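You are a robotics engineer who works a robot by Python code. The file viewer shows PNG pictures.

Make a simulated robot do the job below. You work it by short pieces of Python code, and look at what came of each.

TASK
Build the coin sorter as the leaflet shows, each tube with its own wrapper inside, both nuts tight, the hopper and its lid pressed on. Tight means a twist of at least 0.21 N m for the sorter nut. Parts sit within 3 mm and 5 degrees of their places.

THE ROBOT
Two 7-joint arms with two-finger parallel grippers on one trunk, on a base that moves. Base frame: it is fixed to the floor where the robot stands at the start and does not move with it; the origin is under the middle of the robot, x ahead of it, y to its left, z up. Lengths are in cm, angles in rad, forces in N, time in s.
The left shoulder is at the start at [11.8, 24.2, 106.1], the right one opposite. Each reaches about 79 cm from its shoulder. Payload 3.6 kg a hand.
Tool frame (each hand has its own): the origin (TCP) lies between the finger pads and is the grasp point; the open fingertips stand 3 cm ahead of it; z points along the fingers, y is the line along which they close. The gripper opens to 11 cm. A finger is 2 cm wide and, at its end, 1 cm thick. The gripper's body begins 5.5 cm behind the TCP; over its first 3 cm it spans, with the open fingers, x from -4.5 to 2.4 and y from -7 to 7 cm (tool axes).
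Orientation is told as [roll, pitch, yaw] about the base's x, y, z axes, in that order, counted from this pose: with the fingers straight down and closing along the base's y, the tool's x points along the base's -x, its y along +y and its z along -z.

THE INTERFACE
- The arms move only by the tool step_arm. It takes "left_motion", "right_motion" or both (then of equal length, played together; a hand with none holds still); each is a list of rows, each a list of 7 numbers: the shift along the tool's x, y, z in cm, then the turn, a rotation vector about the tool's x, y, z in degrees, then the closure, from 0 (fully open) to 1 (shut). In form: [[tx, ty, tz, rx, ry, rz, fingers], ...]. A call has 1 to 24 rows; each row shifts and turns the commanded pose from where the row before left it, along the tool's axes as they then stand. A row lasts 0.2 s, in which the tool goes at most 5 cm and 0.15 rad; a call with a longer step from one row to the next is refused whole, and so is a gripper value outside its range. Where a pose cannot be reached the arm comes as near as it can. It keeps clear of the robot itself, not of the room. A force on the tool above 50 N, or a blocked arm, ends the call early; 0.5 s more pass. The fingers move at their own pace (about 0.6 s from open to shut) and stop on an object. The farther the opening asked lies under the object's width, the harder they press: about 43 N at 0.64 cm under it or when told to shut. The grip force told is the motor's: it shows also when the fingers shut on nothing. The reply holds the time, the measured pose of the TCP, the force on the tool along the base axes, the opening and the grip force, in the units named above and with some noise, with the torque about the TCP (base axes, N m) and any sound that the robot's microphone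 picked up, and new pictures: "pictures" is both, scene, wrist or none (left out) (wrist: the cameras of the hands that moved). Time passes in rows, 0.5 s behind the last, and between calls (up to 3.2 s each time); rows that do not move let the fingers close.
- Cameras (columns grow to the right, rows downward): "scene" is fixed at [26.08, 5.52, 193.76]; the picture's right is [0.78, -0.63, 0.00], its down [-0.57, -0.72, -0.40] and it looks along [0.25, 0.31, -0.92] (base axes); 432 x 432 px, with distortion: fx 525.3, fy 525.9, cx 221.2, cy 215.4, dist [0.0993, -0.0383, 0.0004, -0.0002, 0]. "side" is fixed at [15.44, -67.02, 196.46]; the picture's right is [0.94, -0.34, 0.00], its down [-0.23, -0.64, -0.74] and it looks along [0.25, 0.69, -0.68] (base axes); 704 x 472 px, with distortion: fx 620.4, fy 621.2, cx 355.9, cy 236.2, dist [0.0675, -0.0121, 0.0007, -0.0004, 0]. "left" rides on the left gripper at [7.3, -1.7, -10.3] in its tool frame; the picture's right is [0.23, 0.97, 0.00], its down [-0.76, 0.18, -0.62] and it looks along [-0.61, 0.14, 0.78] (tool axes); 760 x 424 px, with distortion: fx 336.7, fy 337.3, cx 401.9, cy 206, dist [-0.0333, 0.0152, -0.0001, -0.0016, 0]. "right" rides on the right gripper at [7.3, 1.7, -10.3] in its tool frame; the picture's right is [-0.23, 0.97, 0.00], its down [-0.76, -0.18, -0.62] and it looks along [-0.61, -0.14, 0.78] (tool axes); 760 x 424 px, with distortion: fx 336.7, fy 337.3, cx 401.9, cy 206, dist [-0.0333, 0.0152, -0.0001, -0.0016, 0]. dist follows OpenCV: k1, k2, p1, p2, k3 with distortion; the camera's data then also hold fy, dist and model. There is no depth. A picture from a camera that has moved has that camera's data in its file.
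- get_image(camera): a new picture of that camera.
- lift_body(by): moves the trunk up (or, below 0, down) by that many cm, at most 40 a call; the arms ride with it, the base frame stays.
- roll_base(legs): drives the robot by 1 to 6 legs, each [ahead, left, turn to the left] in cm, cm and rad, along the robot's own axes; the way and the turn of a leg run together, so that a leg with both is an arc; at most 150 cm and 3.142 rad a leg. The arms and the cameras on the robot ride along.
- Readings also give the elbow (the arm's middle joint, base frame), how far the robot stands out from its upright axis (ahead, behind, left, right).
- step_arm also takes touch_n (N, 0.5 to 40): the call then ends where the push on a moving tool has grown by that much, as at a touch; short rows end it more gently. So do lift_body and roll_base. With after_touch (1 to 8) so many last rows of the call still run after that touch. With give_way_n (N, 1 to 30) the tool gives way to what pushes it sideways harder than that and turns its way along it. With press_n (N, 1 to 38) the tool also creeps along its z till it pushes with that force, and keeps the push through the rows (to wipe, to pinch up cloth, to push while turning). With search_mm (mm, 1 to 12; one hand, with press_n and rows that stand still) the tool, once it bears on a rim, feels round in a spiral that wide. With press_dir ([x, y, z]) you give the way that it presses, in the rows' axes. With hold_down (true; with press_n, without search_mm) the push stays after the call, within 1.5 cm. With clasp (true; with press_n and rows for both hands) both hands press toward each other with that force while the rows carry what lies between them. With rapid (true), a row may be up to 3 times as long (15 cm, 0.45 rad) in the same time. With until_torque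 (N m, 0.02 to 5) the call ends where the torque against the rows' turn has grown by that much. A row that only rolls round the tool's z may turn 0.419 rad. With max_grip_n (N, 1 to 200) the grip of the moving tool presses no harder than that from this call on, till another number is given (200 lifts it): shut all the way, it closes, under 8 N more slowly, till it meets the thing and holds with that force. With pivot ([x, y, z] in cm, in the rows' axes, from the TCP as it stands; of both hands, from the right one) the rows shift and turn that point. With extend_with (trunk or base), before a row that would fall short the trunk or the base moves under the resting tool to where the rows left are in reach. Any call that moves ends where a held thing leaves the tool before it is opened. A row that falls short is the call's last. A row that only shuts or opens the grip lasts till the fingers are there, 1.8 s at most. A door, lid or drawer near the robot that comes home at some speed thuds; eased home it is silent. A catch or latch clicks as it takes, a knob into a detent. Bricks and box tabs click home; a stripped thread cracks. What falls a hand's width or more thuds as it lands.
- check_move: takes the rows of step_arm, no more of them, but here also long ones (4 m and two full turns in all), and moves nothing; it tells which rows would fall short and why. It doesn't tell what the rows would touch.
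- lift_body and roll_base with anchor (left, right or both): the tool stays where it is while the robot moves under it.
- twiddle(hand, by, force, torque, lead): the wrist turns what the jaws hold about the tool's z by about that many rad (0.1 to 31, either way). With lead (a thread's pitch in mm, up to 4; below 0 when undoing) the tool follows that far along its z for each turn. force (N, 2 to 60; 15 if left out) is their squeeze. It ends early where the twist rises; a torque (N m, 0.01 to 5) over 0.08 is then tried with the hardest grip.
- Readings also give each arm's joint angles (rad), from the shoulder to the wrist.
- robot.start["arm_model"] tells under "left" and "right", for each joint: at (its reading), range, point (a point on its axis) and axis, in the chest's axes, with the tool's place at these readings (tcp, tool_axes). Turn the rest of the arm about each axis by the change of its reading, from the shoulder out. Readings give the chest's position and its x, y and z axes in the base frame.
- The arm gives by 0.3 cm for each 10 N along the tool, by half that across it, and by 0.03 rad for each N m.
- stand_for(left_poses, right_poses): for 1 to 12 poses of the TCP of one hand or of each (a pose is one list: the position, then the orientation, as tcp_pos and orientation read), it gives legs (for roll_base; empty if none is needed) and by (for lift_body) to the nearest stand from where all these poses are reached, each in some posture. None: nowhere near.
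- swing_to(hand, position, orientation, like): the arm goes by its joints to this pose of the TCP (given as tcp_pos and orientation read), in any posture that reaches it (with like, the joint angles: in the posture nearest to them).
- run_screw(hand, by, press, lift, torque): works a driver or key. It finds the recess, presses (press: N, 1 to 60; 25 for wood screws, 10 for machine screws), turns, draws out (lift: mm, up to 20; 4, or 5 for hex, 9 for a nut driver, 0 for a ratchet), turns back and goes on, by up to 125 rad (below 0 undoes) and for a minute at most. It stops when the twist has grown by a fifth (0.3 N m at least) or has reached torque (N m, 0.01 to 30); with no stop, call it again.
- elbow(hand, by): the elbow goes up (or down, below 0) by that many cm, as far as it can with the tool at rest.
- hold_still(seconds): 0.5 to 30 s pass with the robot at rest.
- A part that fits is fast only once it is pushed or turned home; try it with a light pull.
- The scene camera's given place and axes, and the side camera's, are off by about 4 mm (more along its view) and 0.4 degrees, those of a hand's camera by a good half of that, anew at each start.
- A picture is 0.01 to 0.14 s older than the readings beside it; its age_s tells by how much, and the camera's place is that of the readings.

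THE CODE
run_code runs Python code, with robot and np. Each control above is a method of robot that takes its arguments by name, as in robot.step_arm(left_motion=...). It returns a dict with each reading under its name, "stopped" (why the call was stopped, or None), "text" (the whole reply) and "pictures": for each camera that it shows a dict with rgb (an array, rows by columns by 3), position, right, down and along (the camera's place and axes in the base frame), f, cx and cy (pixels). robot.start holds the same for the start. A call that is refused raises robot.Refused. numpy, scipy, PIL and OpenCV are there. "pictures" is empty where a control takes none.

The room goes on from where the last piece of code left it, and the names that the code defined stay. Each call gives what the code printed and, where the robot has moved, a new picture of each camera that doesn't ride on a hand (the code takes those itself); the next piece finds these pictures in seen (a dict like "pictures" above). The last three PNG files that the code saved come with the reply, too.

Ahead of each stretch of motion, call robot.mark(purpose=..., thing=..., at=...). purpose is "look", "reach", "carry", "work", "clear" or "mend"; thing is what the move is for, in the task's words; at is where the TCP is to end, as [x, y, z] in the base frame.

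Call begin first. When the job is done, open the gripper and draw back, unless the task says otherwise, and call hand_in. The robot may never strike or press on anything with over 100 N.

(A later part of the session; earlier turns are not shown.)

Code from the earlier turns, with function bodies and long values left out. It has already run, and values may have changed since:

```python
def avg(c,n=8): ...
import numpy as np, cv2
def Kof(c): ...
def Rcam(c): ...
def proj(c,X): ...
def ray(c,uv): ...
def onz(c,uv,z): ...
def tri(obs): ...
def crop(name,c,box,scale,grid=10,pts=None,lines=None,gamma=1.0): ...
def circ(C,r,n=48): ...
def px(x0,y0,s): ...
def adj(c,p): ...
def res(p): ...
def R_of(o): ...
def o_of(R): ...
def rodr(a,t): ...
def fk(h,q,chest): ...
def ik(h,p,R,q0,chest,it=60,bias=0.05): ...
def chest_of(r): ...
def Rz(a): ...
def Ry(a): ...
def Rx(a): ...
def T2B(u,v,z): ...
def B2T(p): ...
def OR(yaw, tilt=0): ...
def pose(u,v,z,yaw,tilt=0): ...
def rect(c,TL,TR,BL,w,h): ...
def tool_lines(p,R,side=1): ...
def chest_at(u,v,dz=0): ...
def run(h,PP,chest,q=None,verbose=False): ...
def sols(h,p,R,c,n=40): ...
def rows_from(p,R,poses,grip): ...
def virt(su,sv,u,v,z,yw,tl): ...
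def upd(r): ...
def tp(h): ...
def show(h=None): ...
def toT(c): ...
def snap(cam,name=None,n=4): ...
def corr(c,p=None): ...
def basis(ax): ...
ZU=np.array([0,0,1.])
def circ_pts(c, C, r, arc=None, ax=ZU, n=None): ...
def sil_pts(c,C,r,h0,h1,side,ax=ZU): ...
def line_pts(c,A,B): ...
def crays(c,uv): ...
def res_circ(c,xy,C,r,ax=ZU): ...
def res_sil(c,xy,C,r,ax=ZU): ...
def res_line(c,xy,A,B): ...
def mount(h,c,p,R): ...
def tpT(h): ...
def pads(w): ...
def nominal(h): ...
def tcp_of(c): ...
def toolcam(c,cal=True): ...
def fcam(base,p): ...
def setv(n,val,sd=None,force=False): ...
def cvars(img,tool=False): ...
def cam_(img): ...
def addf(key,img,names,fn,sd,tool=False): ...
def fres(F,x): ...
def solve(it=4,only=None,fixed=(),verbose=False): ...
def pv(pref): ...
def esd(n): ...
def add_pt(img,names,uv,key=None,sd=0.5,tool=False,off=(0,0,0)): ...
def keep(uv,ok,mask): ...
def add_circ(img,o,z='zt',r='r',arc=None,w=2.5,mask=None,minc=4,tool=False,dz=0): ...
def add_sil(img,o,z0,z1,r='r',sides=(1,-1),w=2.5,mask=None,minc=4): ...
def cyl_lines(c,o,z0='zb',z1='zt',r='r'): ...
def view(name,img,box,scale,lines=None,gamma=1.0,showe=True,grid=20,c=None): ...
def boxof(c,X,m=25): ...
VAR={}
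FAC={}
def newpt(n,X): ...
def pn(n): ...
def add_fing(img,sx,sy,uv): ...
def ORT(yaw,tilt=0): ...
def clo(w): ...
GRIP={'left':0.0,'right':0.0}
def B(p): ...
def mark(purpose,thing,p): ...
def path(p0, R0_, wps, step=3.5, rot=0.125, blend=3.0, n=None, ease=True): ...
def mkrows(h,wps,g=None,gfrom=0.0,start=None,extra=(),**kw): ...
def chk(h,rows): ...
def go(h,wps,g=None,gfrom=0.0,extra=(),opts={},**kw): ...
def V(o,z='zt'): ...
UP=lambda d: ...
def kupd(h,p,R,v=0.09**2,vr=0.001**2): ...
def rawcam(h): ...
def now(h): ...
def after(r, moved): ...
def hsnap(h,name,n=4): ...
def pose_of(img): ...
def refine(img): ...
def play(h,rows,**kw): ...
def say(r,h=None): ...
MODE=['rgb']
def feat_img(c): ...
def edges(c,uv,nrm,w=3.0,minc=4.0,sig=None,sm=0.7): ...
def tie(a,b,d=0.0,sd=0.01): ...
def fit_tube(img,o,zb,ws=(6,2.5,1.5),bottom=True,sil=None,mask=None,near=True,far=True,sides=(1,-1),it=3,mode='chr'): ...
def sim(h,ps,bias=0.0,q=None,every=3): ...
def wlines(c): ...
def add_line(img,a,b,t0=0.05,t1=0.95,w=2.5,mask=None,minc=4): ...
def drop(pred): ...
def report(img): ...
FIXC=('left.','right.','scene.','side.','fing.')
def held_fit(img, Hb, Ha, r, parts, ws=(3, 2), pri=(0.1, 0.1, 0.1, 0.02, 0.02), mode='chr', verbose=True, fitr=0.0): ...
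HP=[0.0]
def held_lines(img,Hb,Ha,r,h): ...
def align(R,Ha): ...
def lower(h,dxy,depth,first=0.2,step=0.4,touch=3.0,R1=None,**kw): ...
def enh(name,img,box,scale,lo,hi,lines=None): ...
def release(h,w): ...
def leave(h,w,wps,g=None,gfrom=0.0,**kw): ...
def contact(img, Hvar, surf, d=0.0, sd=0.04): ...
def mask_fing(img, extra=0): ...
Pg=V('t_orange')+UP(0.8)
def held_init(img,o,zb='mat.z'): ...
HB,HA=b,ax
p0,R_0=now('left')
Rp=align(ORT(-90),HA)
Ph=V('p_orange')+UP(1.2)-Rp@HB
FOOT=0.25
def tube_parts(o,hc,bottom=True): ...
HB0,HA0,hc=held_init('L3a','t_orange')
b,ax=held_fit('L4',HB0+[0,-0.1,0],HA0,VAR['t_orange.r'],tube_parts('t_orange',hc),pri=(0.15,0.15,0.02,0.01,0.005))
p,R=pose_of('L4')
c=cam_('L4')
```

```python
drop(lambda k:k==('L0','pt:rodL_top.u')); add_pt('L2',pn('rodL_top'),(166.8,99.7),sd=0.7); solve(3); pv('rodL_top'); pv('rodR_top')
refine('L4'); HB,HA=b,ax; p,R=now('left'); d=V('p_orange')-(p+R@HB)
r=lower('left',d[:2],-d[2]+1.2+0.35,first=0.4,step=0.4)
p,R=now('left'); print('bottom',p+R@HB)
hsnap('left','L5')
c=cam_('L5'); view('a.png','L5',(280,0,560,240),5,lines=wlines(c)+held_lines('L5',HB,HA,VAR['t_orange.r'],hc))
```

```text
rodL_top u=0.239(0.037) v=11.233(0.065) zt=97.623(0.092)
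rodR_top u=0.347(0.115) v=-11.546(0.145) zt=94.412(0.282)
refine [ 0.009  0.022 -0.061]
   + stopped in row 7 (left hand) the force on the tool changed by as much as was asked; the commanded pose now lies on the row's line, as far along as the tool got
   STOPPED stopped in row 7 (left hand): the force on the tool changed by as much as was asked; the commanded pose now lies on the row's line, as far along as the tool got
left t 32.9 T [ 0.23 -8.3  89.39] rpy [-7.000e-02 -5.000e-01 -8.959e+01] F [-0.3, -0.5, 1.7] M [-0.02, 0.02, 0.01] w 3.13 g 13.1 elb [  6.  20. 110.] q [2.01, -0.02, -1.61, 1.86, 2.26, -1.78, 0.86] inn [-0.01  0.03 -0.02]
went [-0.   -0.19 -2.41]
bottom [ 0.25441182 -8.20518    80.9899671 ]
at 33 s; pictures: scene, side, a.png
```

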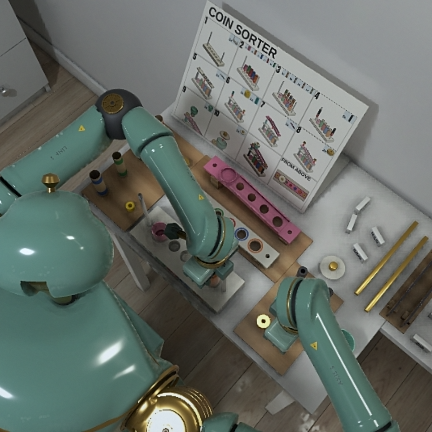

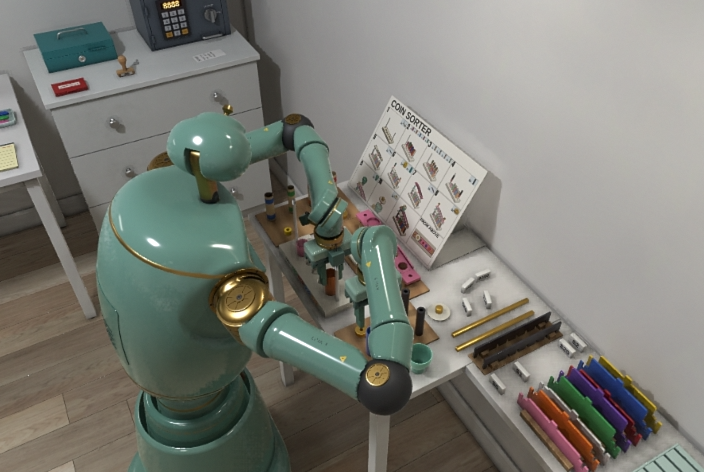

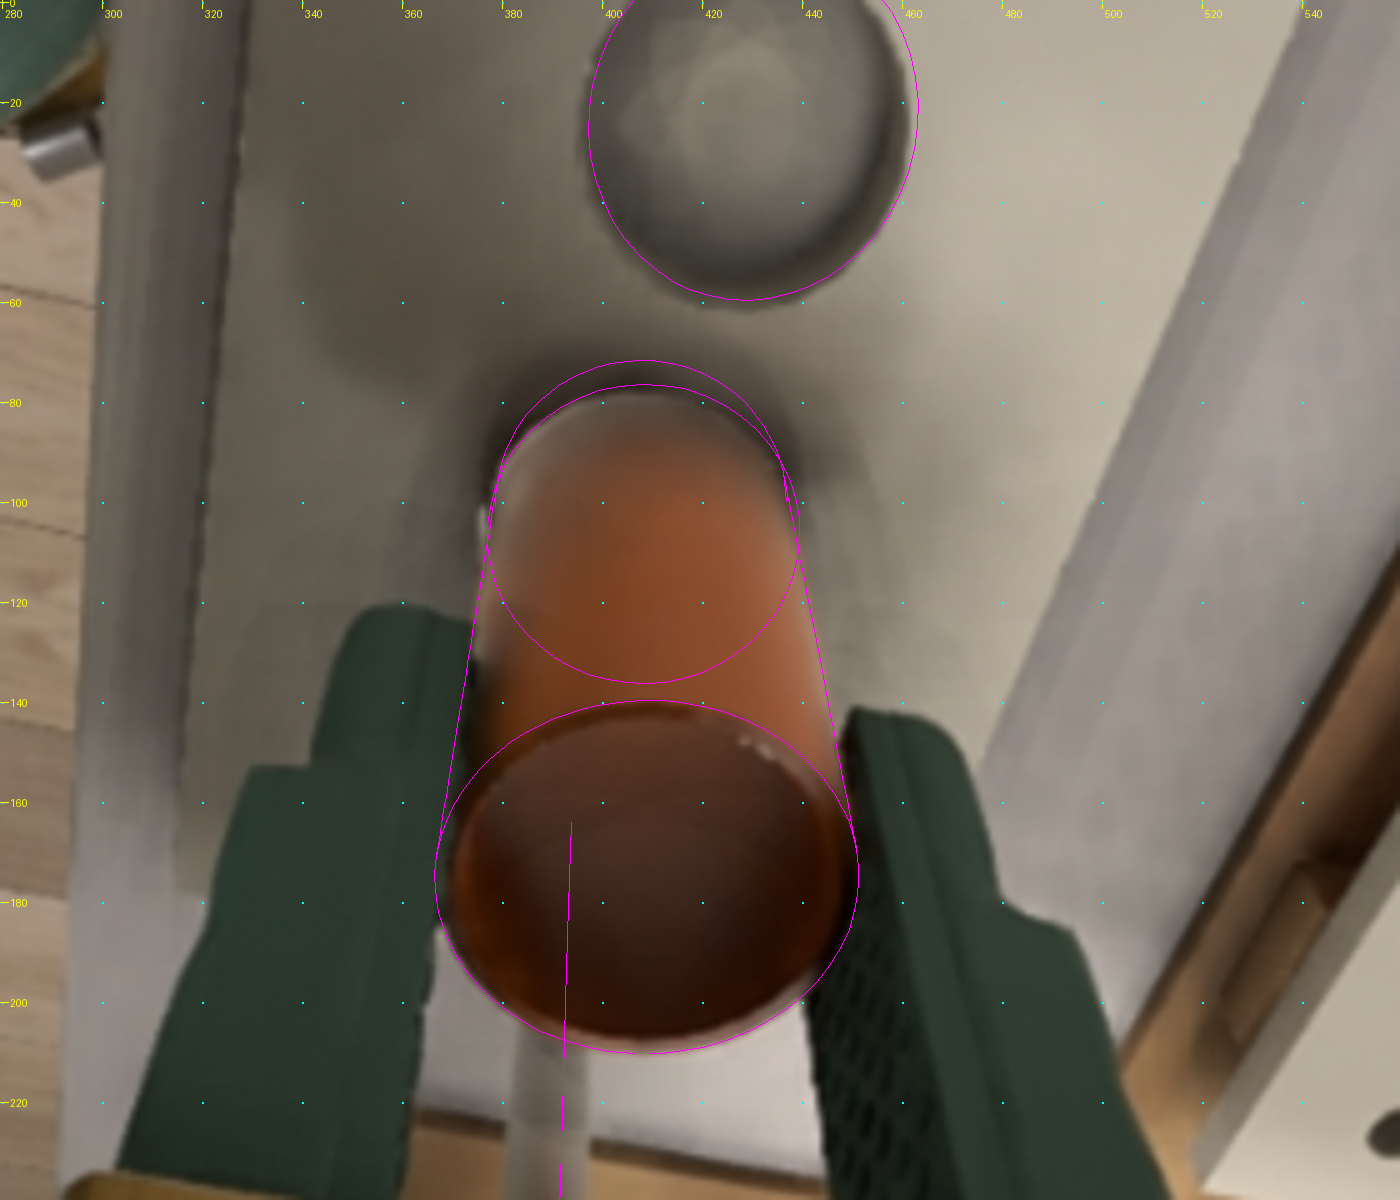

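```python
def locate(img,feats,ws=(4,2),fixed=('p_','g_','b_','base','t_','w_','rod','r_','mat','nut','black','teal','yellow','tube','guide')):
    mk=mask_fing(img)
    for w in ws:
        for ft in feats:
            if ft[0]=='c': add_circ(img,ft[1],w=w,mask=mk,**(ft[2] if len(ft)>2 else {}))
            elif ft[0]=='l': add_line(img,ft[1],ft[2],ft[3],ft[4],w=w,mask=mk)
        solve(4,only=lambda k:k[0]==img,fixed=FIXC+fixed)
locate('L5',[('c','p_blue'),('c','g_R'),('l','b_FL','b_FR',0.6,0.9),('l','b_NL','b_NR',0.6,0.97)])
contact('L3a','H.orange','mat.z'); contact('L5','H.orange','base.floor',-0.03)
solve(3); report('L5'); [pv(k) for k in ['mat','base','tube','H']]
refine('L5'); p,R=now('left'); print('bottom',p+R@HB)
Hv=V('t_green')+UP(0.8+6)
mark('clear','orange tube',Hv)
r=leave('left',4.4,[(p+UP(6),R),(np.array([8,3,96.5]),ORT(-90)),(Hv,ORT(-90))],blend=4)
hsnap('left','L6')
c=cam_('L6'); view('a.png','L6',(100,0,700,300),2.6,lines=sum([cyl_lines(c,o,'tube.foot') for o in['t_green']],[])+wlines(c))
```

```text
L5 {'c:p_blue:zt:r': (66, 0.06, 0.37), 'c:g_R:zt:r': (18, 0.06, 0.1), 'l:b_FL:b_FR': (40, 0.03, 0.11), 'l:b_NL:b_NR': (44, 0.03, 0.34)}
mat z=80.468(0.077)
base z=82.273(0.062) floor=81.162(0.064)
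tube z=88.000(0.062) foot=80.614(0.064)
H pink=5.193(0.064) orange=8.290(0.074)
refine [ 0.045  0.071 -0.016]
bottom [ 0.29732331 -8.12839443 80.97410325]
12 rows -> [12.1  18.47 94.8 ]
left t 36.1 T [12.19 18.43 94.8 ] rpy [ -0.13  -0.25 -90.2 ] F [1.0, 0.3, 0.7] M [0.0, -0.01, 0.0] w 4.43 g 0.0 elb [ -1.  44. 110.] q [2.03, 0.8, -1.51, 1.97, 2.46, -2.09, 0.33] inn [ 0.11 -0.05 -0.  ]
at 36 s; pictures: scene, side, a.png
```

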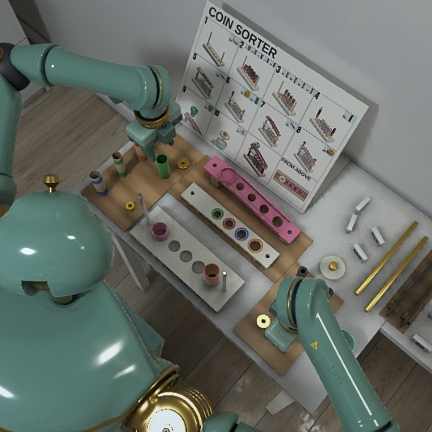

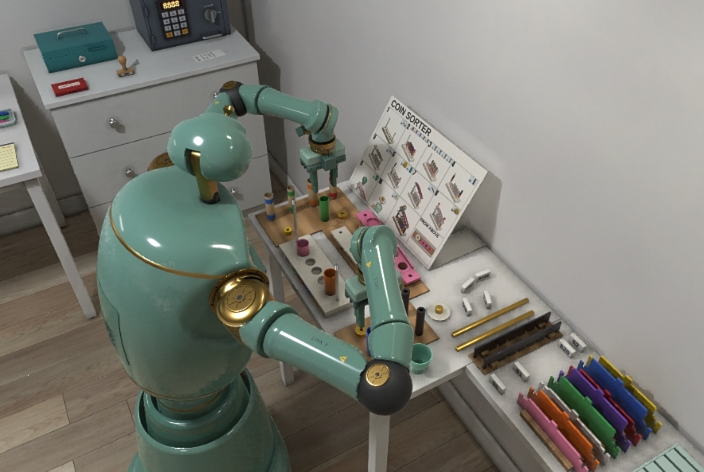

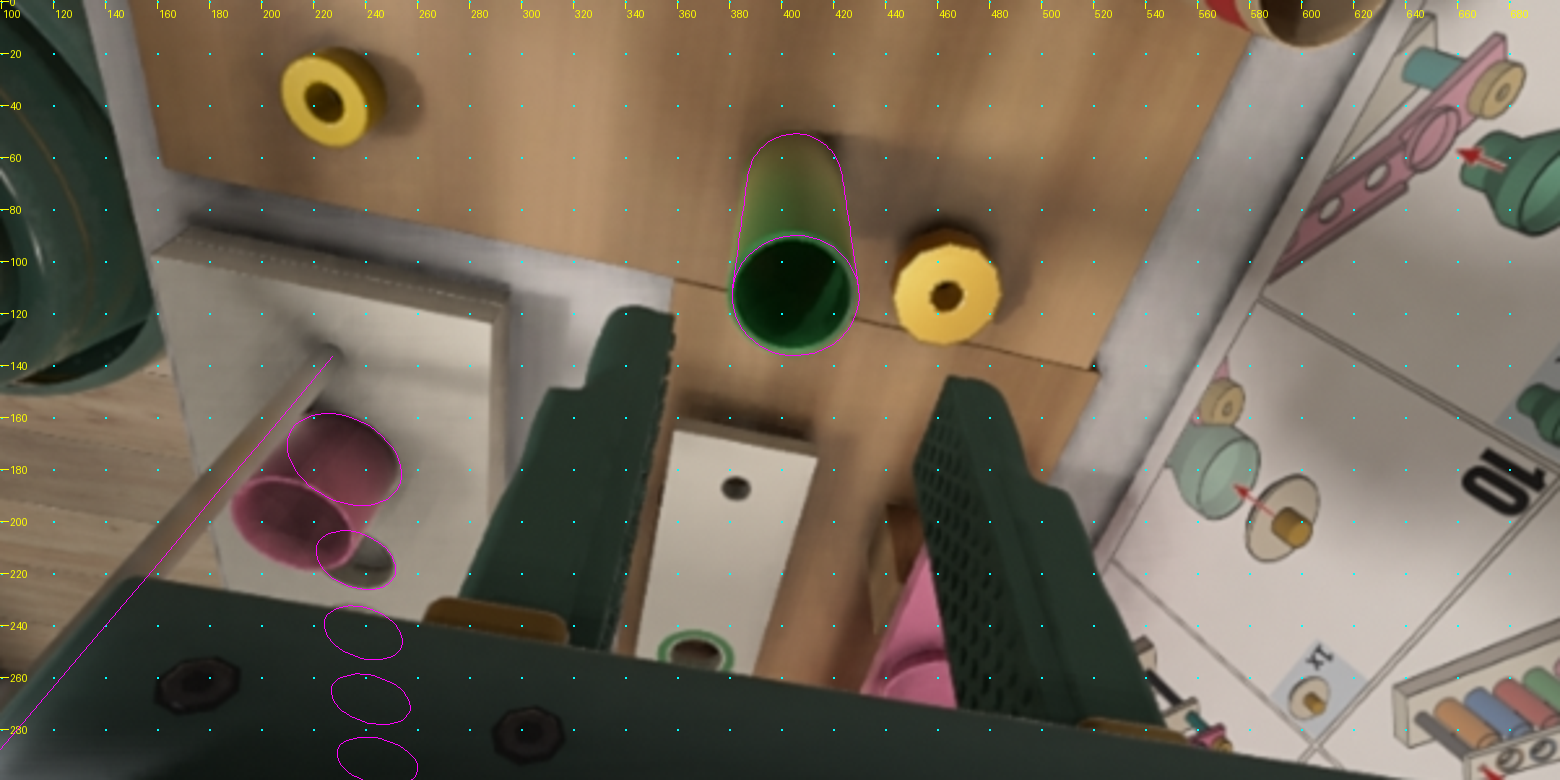

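```python
f=px(100,0,2.6); mk=mask_fing('L6')
for n,XY in dict(g_L=(736,488),b_FL=(493,323),b_NL=(152,256),nut1=(947,296),yellow=(324,102)).items(): add_pt('L6',pn(n),f(*XY),sd=0.7)
solve(2); fit_tube('L6','t_green','tube.foot',ws=(3,2),mask=mk,bottom=False,sides=()); add_circ('L6','g_L',w=1.5)
setv('yellow.r',1.0); setv('yellow.ri',0.42); add_circ('L6','yellow',r='ri',w=2); MODE[0]='chr'; add_circ('L6','yellow',w=2,arc=(100,260)); MODE[0]='rgb'
tie('tube.foot','mat.z',0.05,0.08)
solve(3); report('L6'); [pv(k) for k in ['mat','base','tube','t_green','t_blue','yellow','nut1','left','right']]
refine('L6'); refine('R8')
Pg=V('t_blue')+UP(0.8)
mark('reach','blue tube',Pg)
r=go('right',[(Pg,ORT(90))],extra=[GRIP['right'],1.0],step=2.5)
hsnap('right','R9')
c=cam_('R9'); view('a.png','R9',(200,20,520,250),4.5,lines=cyl_lines(c,'t_blue','tube.foot')+cyl_lines(c,'t_red','tube.foot')+cyl_lines(c,'black2','tube.foot'))
```

```text
L6 {'pt:g_L.u': (2, 0.29, 0.32), 'pt:b_FL.u': (2, -0.0, 0.54), 'pt:b_NL.u': (2, -0.16, 0.49), 'pt:nut1.u': (2, 0.17, 0.29), 'pt:yellow.u': (2, 0.27, 0.29), 'c:t_green:zt:r': (29, 0.18, 0.23), 'c:t_green:zt:ri': (28, 0.12, 0.19), 'c:g_L:zt:r': (17, -0.04, 0.12), 'c:yellow:zt:ri': (17, -0.01, 0.06), 'c:yellow:zt:r': (17, 0.01, 0.14)}
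mat z=80.495(0.073)
base z=82.272(0.061) floor=81.163(0.063)
tube z=88.005(0.062) foot=80.616(0.063)
t_green u=12.097(0.028) v=18.472(0.030) zt=88.013(0.061) r=1.289(0.005) ri=1.166(0.007)
t_blue u=0.587(0.037) v=-27.893(0.038) zt=88.012(0.063) r=1.489(0.007) ri=1.313(0.008)
yellow u=0.454(0.038) v=18.133(0.037) zt=81.855(0.085) r=1.005(0.009) ri=0.456(0.006)
nut1 u=16.849(0.046) v=16.853(0.043) zt=81.942(0.083)
left c0=-0.199(0.020) c1=-0.099(0.044) c2=0.244(0.051) c3=-0.006(0.001) c4=-0.002(0.001) c5=-0.003(0.001)
right c0=0.118(0.023) c1=-0.015(0.046) c2=-0.534(0.047) c3=-0.001(0.001) c4=-0.003(0.001) c5=-0.002(0.001)
refine [ 0.056 -0.011  0.011]
refine [ 0.019 -0.041 -0.06 ]
6 rows -> [  0.59 -27.89  88.81]
   + left_mean force [0.21, 0.07, -0.04]
   + right_mean force [0.0, -0.1, 0.34]
right t 39.5 T [  0.63 -27.87  88.81] rpy [ 0.1   0.27 89.89] F [-0.1, -0.8, 1.4] M [-0.03, -0.03, -0.02] w 2.9 g 11.8 elb [-13. -54. 107.] q [1.98, 1.26, -1.61, 2.45, -2.12, 1.95, 2.13] inn [ 0.09  0.06 -0.01]
at 39 s; pictures: scene, side, a.png
```

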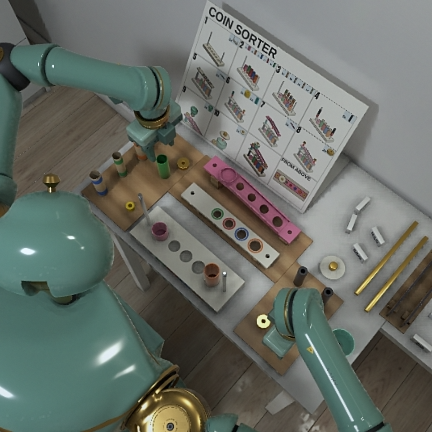

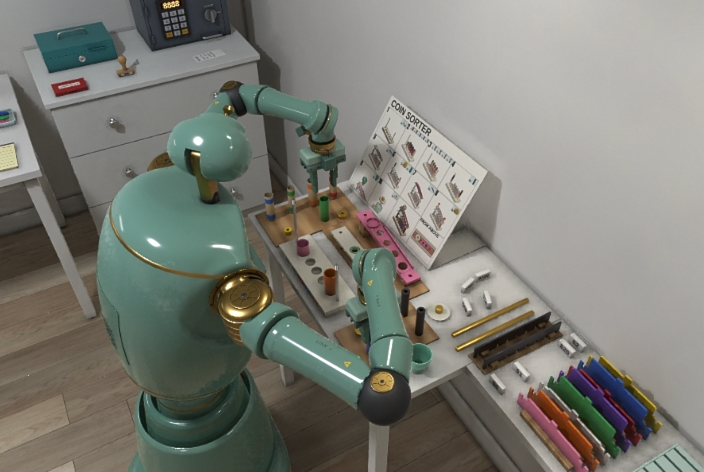

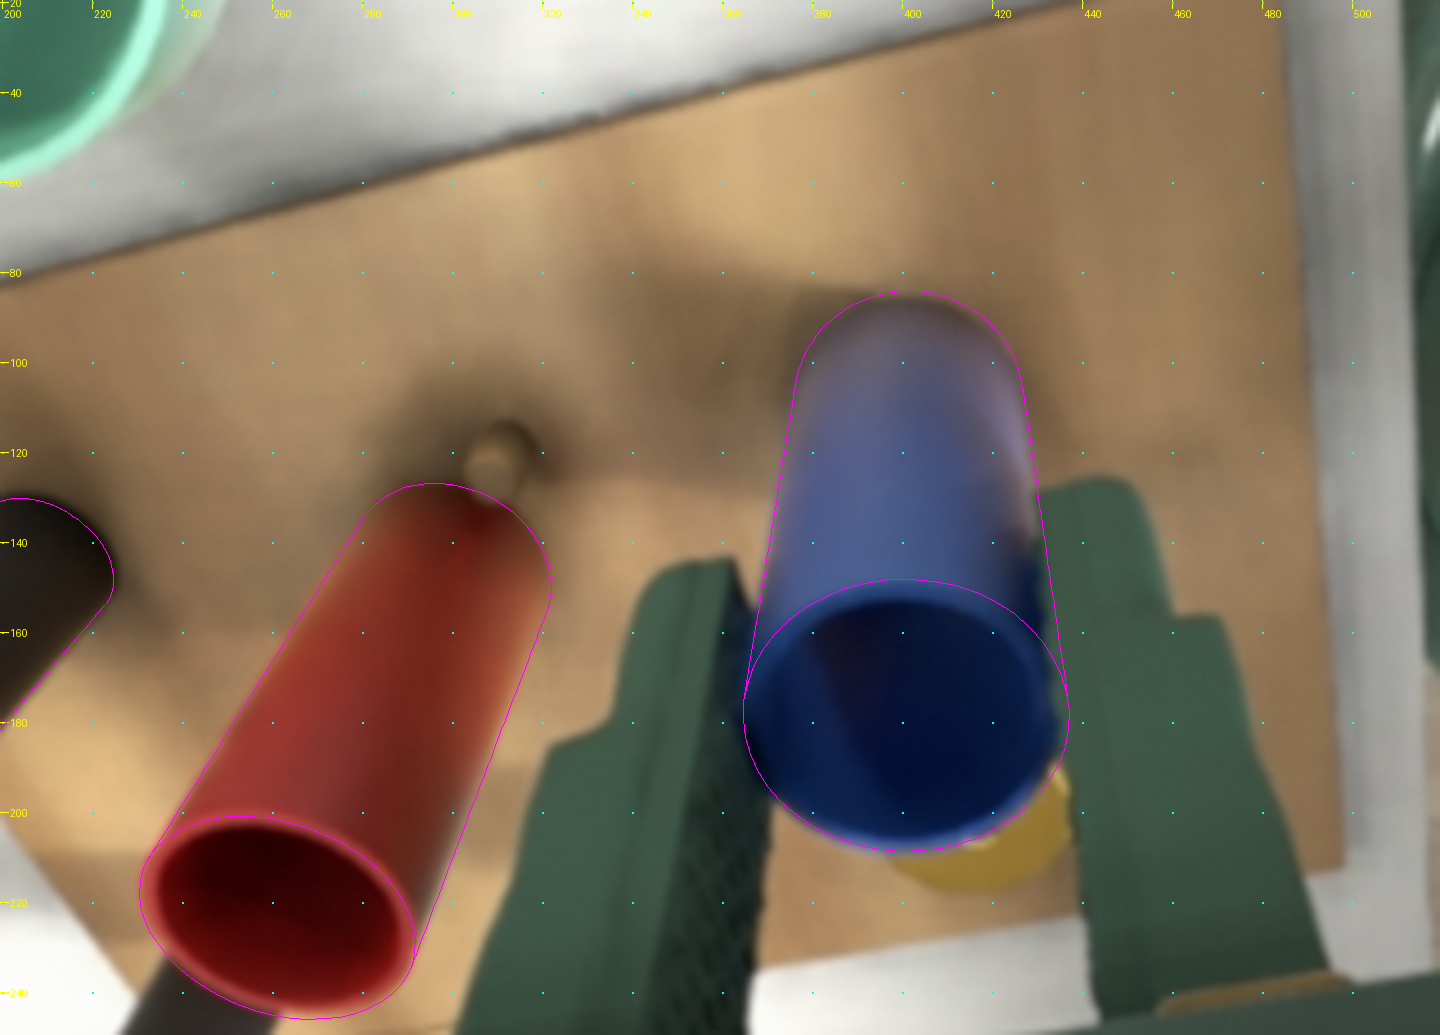

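```python
mk=mask_fing('R9')
fit_tube('R9','t_red','tube.foot',ws=(2,),mask=mk,bottom=False); add_sil('R9','black2',81,86,w=2); add_circ('R9','black2',z='mat.z',arc=(-65,65),w=2)
solve(2); report('R9')
FOOT=0.1
HB0,HA0,hc=held_init('R9','t_blue'); HP[0]=hc-1
HB,HA=held_fit('R9',HB0,HA0,VAR['t_blue.r'],tube_parts('t_blue',hc,False),pri=(0.15,0.15,0.02,0.004,0.004)); print(HB,HA,hc)
refine('R9')
p0,R_0=now('right'); Rp=align(ORT(90),HA); Ph=V('p_blue')+UP(1.2)-Rp@HB
mark('carry','blue tube',Ph-UP(2.4))
r=go('right',[(p0+UP(6),R_0),(np.array([7,-12,98.]),ORT(90)),(Ph+[0.3,0,6],Rp),(Ph,Rp)],blend=4)
hsnap('right','R10')
locate('R10',[('c','p_blue',dict(arc=(-55,55))),('c','g_L'),('l','b_FL','b_FR',0.25,0.8),('l','b_NL','b_NR',0.25,0.8)],ws=(3,2))
solve(2); report('R10')
b,ax=held_fit('R10',HB,HA,VAR['t_blue.r'],tube_parts('t_blue',hc),pri=(0.15,0.15,0.02,0.01,0.005))
p,R=pose_of('R10'); print(b,'bottom - pocket',(p+R@b-V('p_blue')).round(3),'axis',(R@ax).round(4))
c=cam_('R10'); view('a.png','R10',(200,0,560,260),4.2,lines=held_lines('R10',b+ax*FOOT,ax,VAR['t_blue.r'],hc-FOOT),gamma=0.7)
view('b.png','R10',(350,50,450,130),12,lines=held_lines('R10',b+ax*FOOT,ax,VAR['t_blue.r'],hc-FOOT),gamma=0.7)
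```

```text
R9 {'s:t_red:r:1': (40, 0.01, 0.24), 's:t_red:r:-1': (38, 0.13, 0.37), 'c:t_red:zt:r': (33, -0.05, 0.25), 'c:t_red:zt:ri': (32, 0.09, 0.16), 's:black2:r:1': (33, 0.08, 0.21), 's:black2:r:-1': (31, 0.04, 0.13), 'c:black2:mat.z:r': (15, 0.02, 0.1)}
held: d [-0.042 -0.017 -0.009] tilt deg [ 0.01 -0.15] r 1.489 res [('sil', -0.04, 0.23), ('sil', 0.12, 0.2), ('circ', 0.07, 0.24), ('circ', 0.02, 0.42)]
[-3.79883201e-02  6.26193189e-03  8.32379137e+00] [ 4.59132215e-03 -8.56002759e-04 -9.99989093e-01] 7.512412965883556
refine [0.    0.008 0.026]
13 rows -> [ 0.23 -3.98 91.8 ]
right t 42.5 T [ 0.23 -4.06 91.84] rpy [-0.16  0.2  89.86] F [0.0, 0.3, 0.0] M [0.0, 0.01, 0.01] w 2.9 g 12.3 elb [  5. -32. 109.] q [1.96, 0.34, -1.47, 2.18, -2.08, 1.99, 2.76] inn [ 0.01 -0.1   0.05]
R10 {'c:p_blue:zt:r': (6, 0.01, 0.19), 'l:b_FL:b_FR': (26, 0.0, 0.07), 'l:b_NL:b_NR': (31, 0.03, 0.13)}
held: d [ 0.002 -0.037  0.037] tilt deg [0.12 0.28] r 1.488 res [('sil', 0.03, 0.19), ('sil', 0.07, 0.25), ('circ', -0.24, 0.46), ('circ', -0.15, 0.48), ('circ', -0.09, 0.47)]
[-0.03578669 -0.03070338  8.36105196] bottom - pocket [ 0.112 -0.068  1.191] axis [-0.0071  0.0011  1.    ]
at 42 s; pictures: scene, side, a.png, b.png
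```

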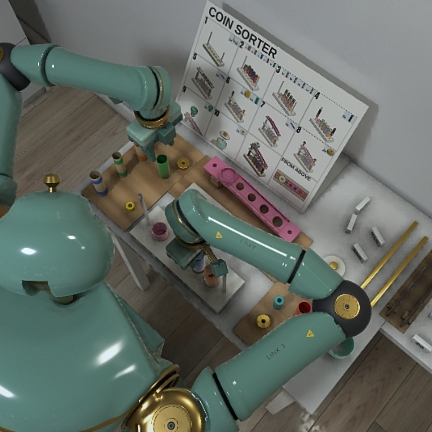

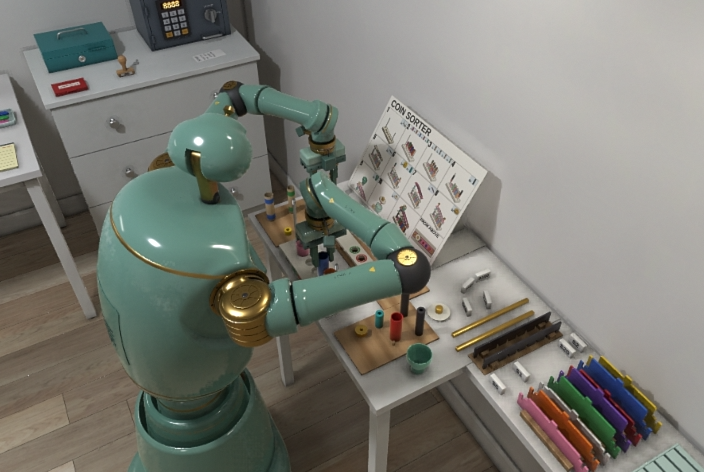

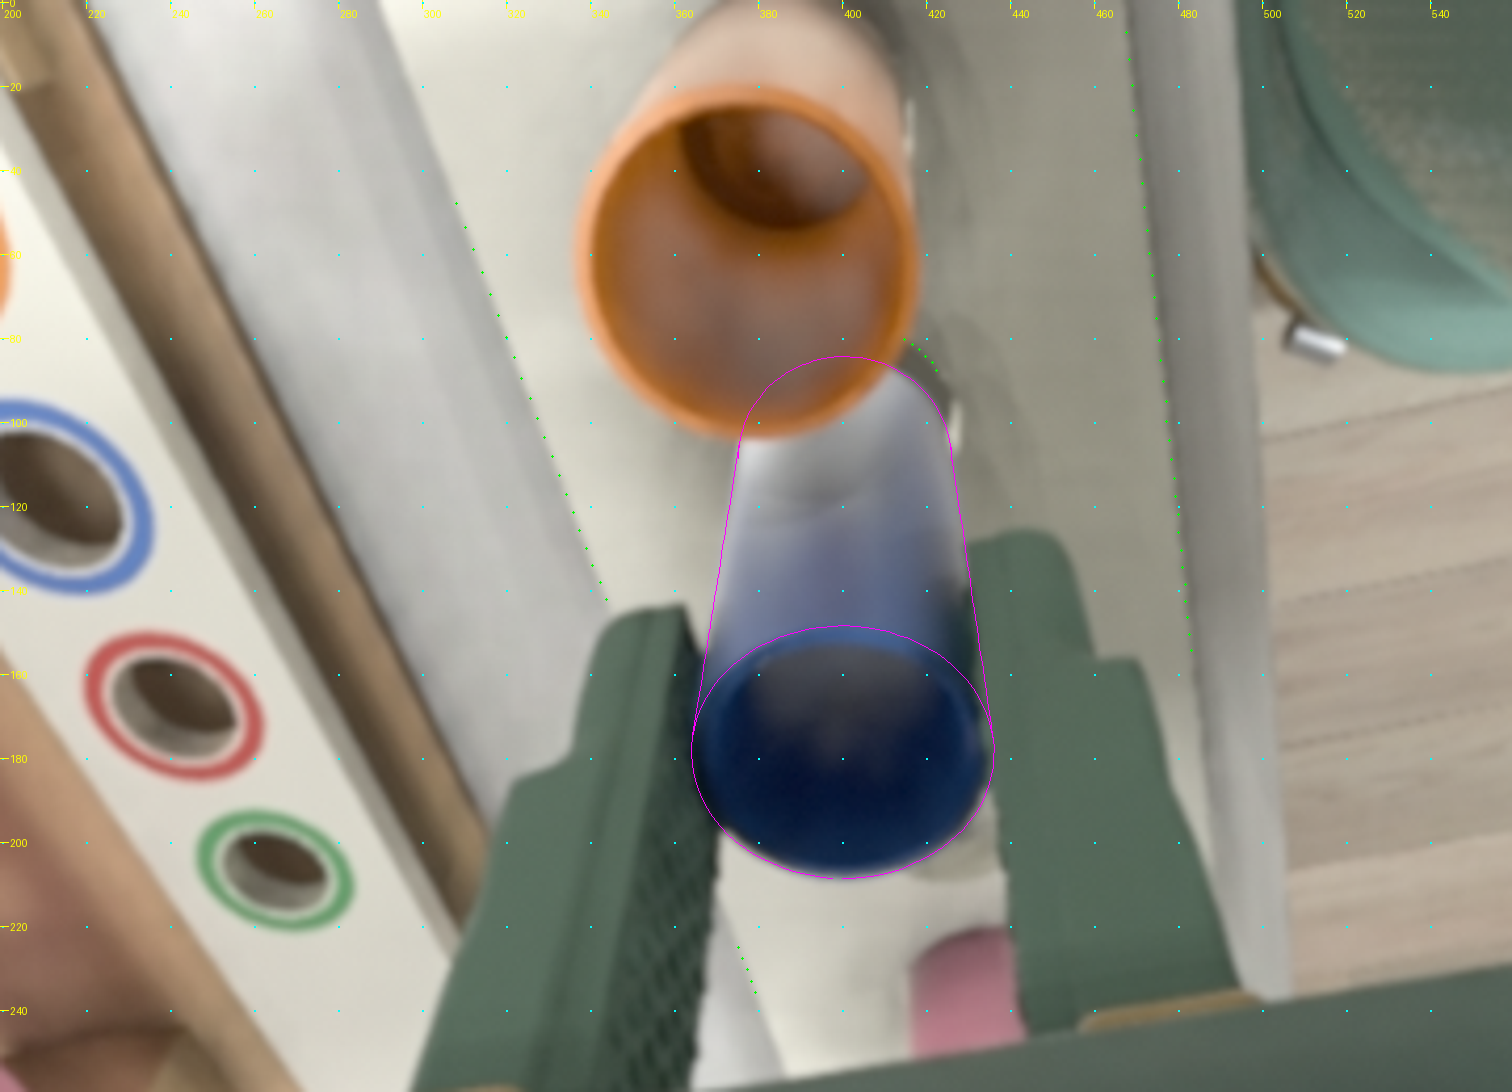

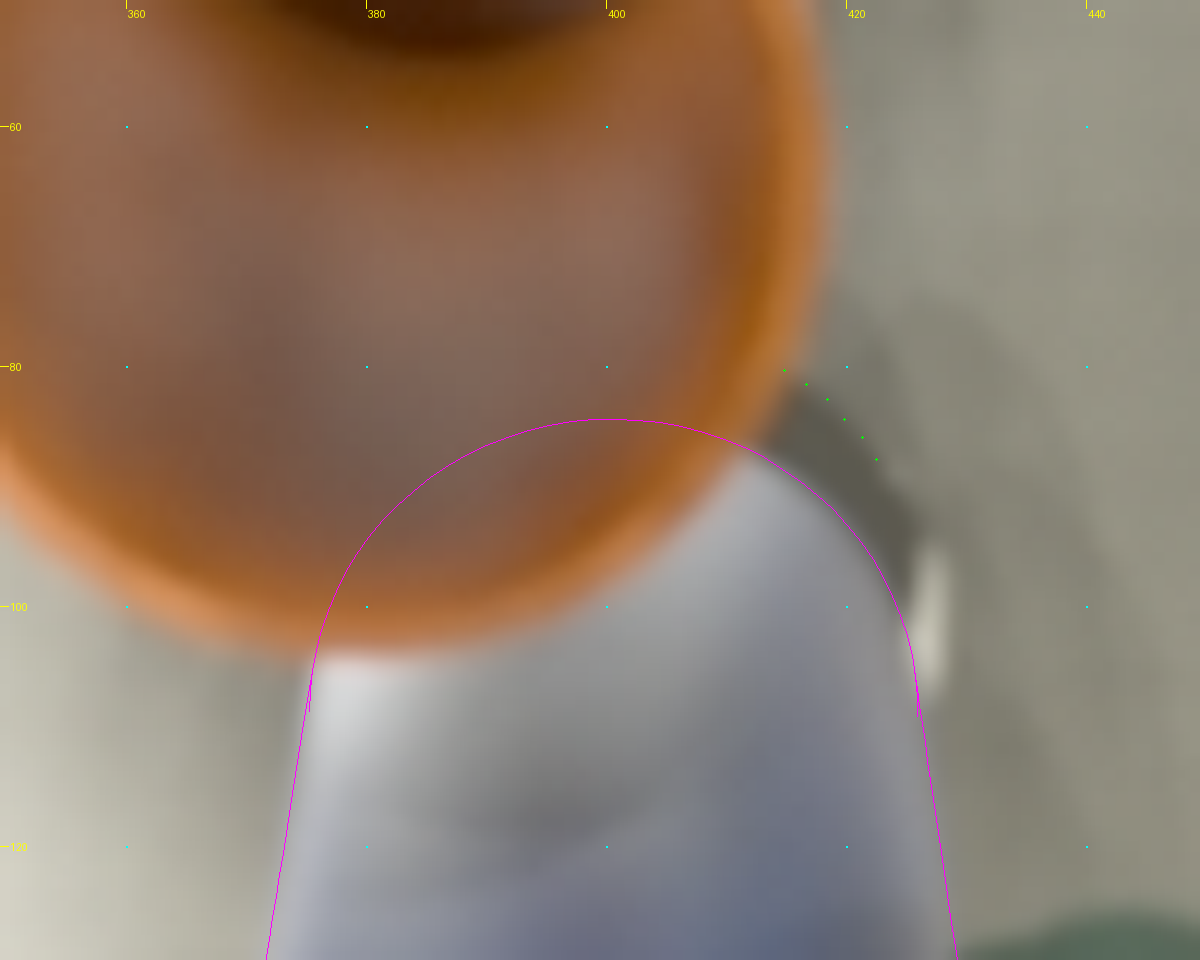

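```python
for n,ro in dict(g_green=1.42,g_red=1.5,g_blue=1.6,g_orange=1.76).items(): setv(n+'.ro',ro); VAR[n+'.ro']=ro
RINGS=['g_green','g_red','g_blue','g_orange']
def rings(img,which=RINGS,w=2.0):
    mk=mask_fing(img); MODE[0]='chr'
    for n in which: add_circ(img,n,r='ro',w=w,mask=mk,minc=10)
    MODE[0]='rgb'
for w in (2.5,1.5):
    rings('L0',w=w); rings('L2',RINGS[:3],w=w); rings('R10',w=w); rings('L4',['g_orange'],w=w); rings('L5',['g_orange'],w=w); rings('L6',['g_green'],w=w)
    solve(3)
report('R10'); [pv(k) for k in RINGS+['guide','R10','p_blue']]
b,ax=held_fit('R10',HB,HA,VAR['t_blue.r'],[('sil',1.5,4.5,(1,-1)),('circ',hc,(150,230)),('circ',hc,(-60,60),VAR['t_blue.ri'],'rgb')],pri=(0.15,0.15,0.02,0.004,0.004),mode='rgb',fitr=0.02)
p,R=pose_of('R10'); print(b,'bottom - pocket',(p+R@b-V('p_blue')).round(3),(p+R@HB-V('p_blue')).round(3),'axis',(R@ax).round(4))
c=cam_('R10'); view('a.png','R10',(130,0,490,260),4.2,lines=held_lines('R10',b+ax*FOOT,ax,VAR['t_blue.r'],hc-FOOT)+wlines(c)[:5],gamma=0.8)
```

```text
R10 {'c:p_blue:zt:r': (6, 0.03, 0.19), 'l:b_FL:b_FR': (26, 0.01, 0.08), 'l:b_NL:b_NR': (31, 0.05, 0.14), 'c:g_green:zt:ro': (54, -0.15, 0.27), 'c:g_red:zt:ro': (59, -0.16, 0.21), 'c:g_blue:zt:ro': (66, -0.14, 0.2), 'c:g_orange:zt:ro': (74, -0.06, 0.12)}
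g_green u=12.386(0.026) v=1.583(0.026) zt=82.479(0.061) ro=1.433(0.007)
g_red u=12.394(0.026) v=-2.018(0.026) zt=82.479(0.061) ro=1.486(0.007)
g_blue u=12.400(0.027) v=-5.812(0.026) zt=82.470(0.061) ro=1.593(0.006)
g_orange u=12.404(0.029) v=-9.921(0.026) zt=82.474(0.061) ro=1.743(0.004)
guide z=82.475(0.060)
R10 n0=-0.032(0.028) n1=0.006(0.030) n2=0.023(0.032) n3=0.000(0.001) n4=-0.000(0.001) n5=-0.000(0.001)
p_blue u=0.220(0.022) v=-3.980(0.023) zt=82.270(0.060) r=1.511(0.004)
held: d [ 0.044 -0.014  0.012] tilt deg [0.35 0.1 ] r 1.479 res [('sil', 0.02, 1.16), ('sil', 0.01, 0.22), ('circ', -0.07, 0.11), ('circ', -0.06, 0.51)]
[ 5.58355648e-03 -7.29004203e-03  8.33565051e+00] bottom - pocket [ 0.087 -0.111  1.22 ] [ 0.074 -0.068  1.232] axis [-0.0041  0.0054  1.    ]
at 42 s; pictures: a.png
```

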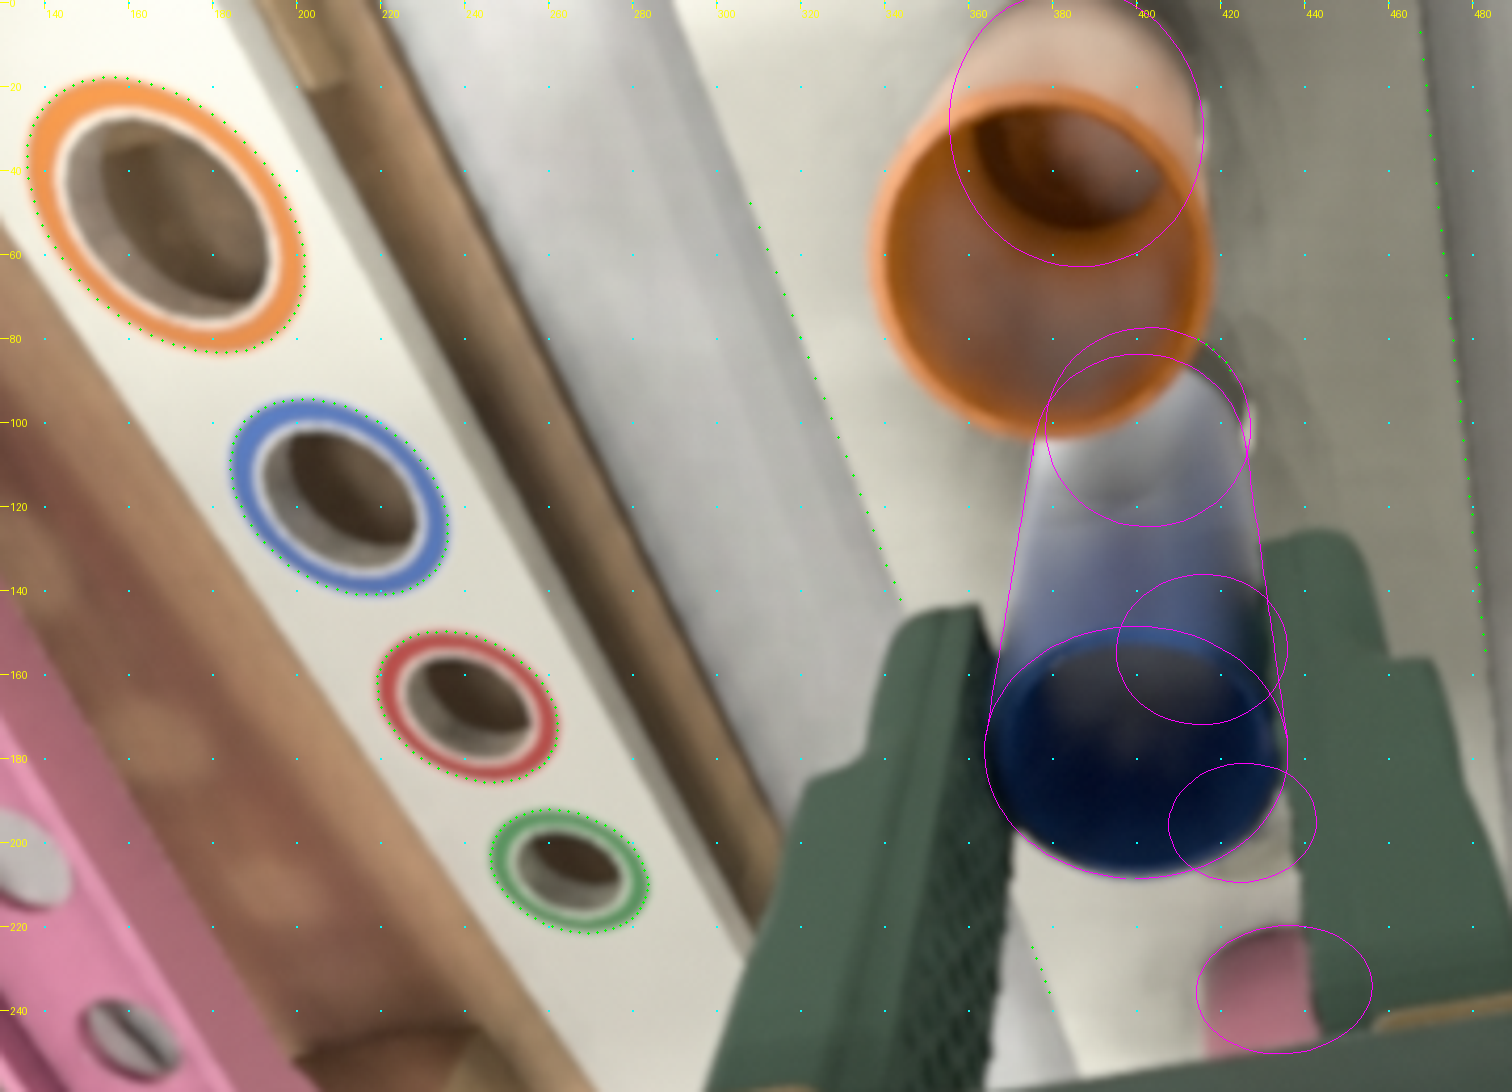

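```python
refine('R10'); HB=(HB+b)/2; p,R=now('right'); d=V('p_blue')-(p+R@HB)
r=lower('right',d[:2],-d[2]+1.2+0.35,first=0.4,step=0.4)
p,R=now('right'); print('bottom',p+R@HB)
hsnap('right','R11')
for w in (4,2): rings('R11',w=w); add_line('R11','b_FL','b_FR',0.25,0.8,w=w,mask=mask_fing('R11')); add_line('R11','b_NL','b_NR',0.25,0.8,w=w,mask=mask_fing('R11')); solve(4,only=lambda k:k[0]=='R11',fixed=FIXC+('g_','b_'))
p,R=pose_of('R11'); print('bottom',p+R@HB-V('p_blue')); report('R11')
c=cam_('R11'); view('a.png','R11',(130,0,520,260),3.8,lines=held_lines('R11',HB,HA,VAR['t_blue.r'],hc))
```

```text
refine [ 0.04   0.009 -0.015]
   + stopped in row 7 (right hand) the force on the tool changed by as much as was asked; the commanded pose now lies on the row's line, as far along as the tool got
   STOPPED stopped in row 7 (right hand): the force on the tool changed by as much as was asked; the commanded pose now lies on the row's line, as far along as the tool got
right t 44.5 T [ 0.22 -4.   89.33] rpy [-1.000e-01  5.000e-02  8.988e+01] F [0.0, -0.1, 1.2] M [0.01, 0.01, -0.04] w 2.9 g 12.3 elb [  6. -32. 107.] q [1.91, 0.34, -1.51, 2.2, -2.13, 1.96, 2.79] inn [ 0.01 -0.1   0.05]
went [-0.06  0.05 -2.5 ]
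bottom [ 0.23043541 -3.99489013 80.99731127]
bottom [-0.00721738 -0.03949518 -1.17884371]
R11 {'c:g_green:zt:ro': (57, -0.24, 0.29), 'c:g_red:zt:ro': (63, -0.17, 0.28), 'c:g_blue:zt:ro': (72, -0.17, 0.24), 'c:g_orange:zt:ro': (81, -0.07, 0.13), 'l:b_FL:b_FR': (20, -0.01, 0.09), 'l:b_NL:b_NR': (30, 0.01, 0.13)}
at 45 s; pictures: scene, side, a.png
```

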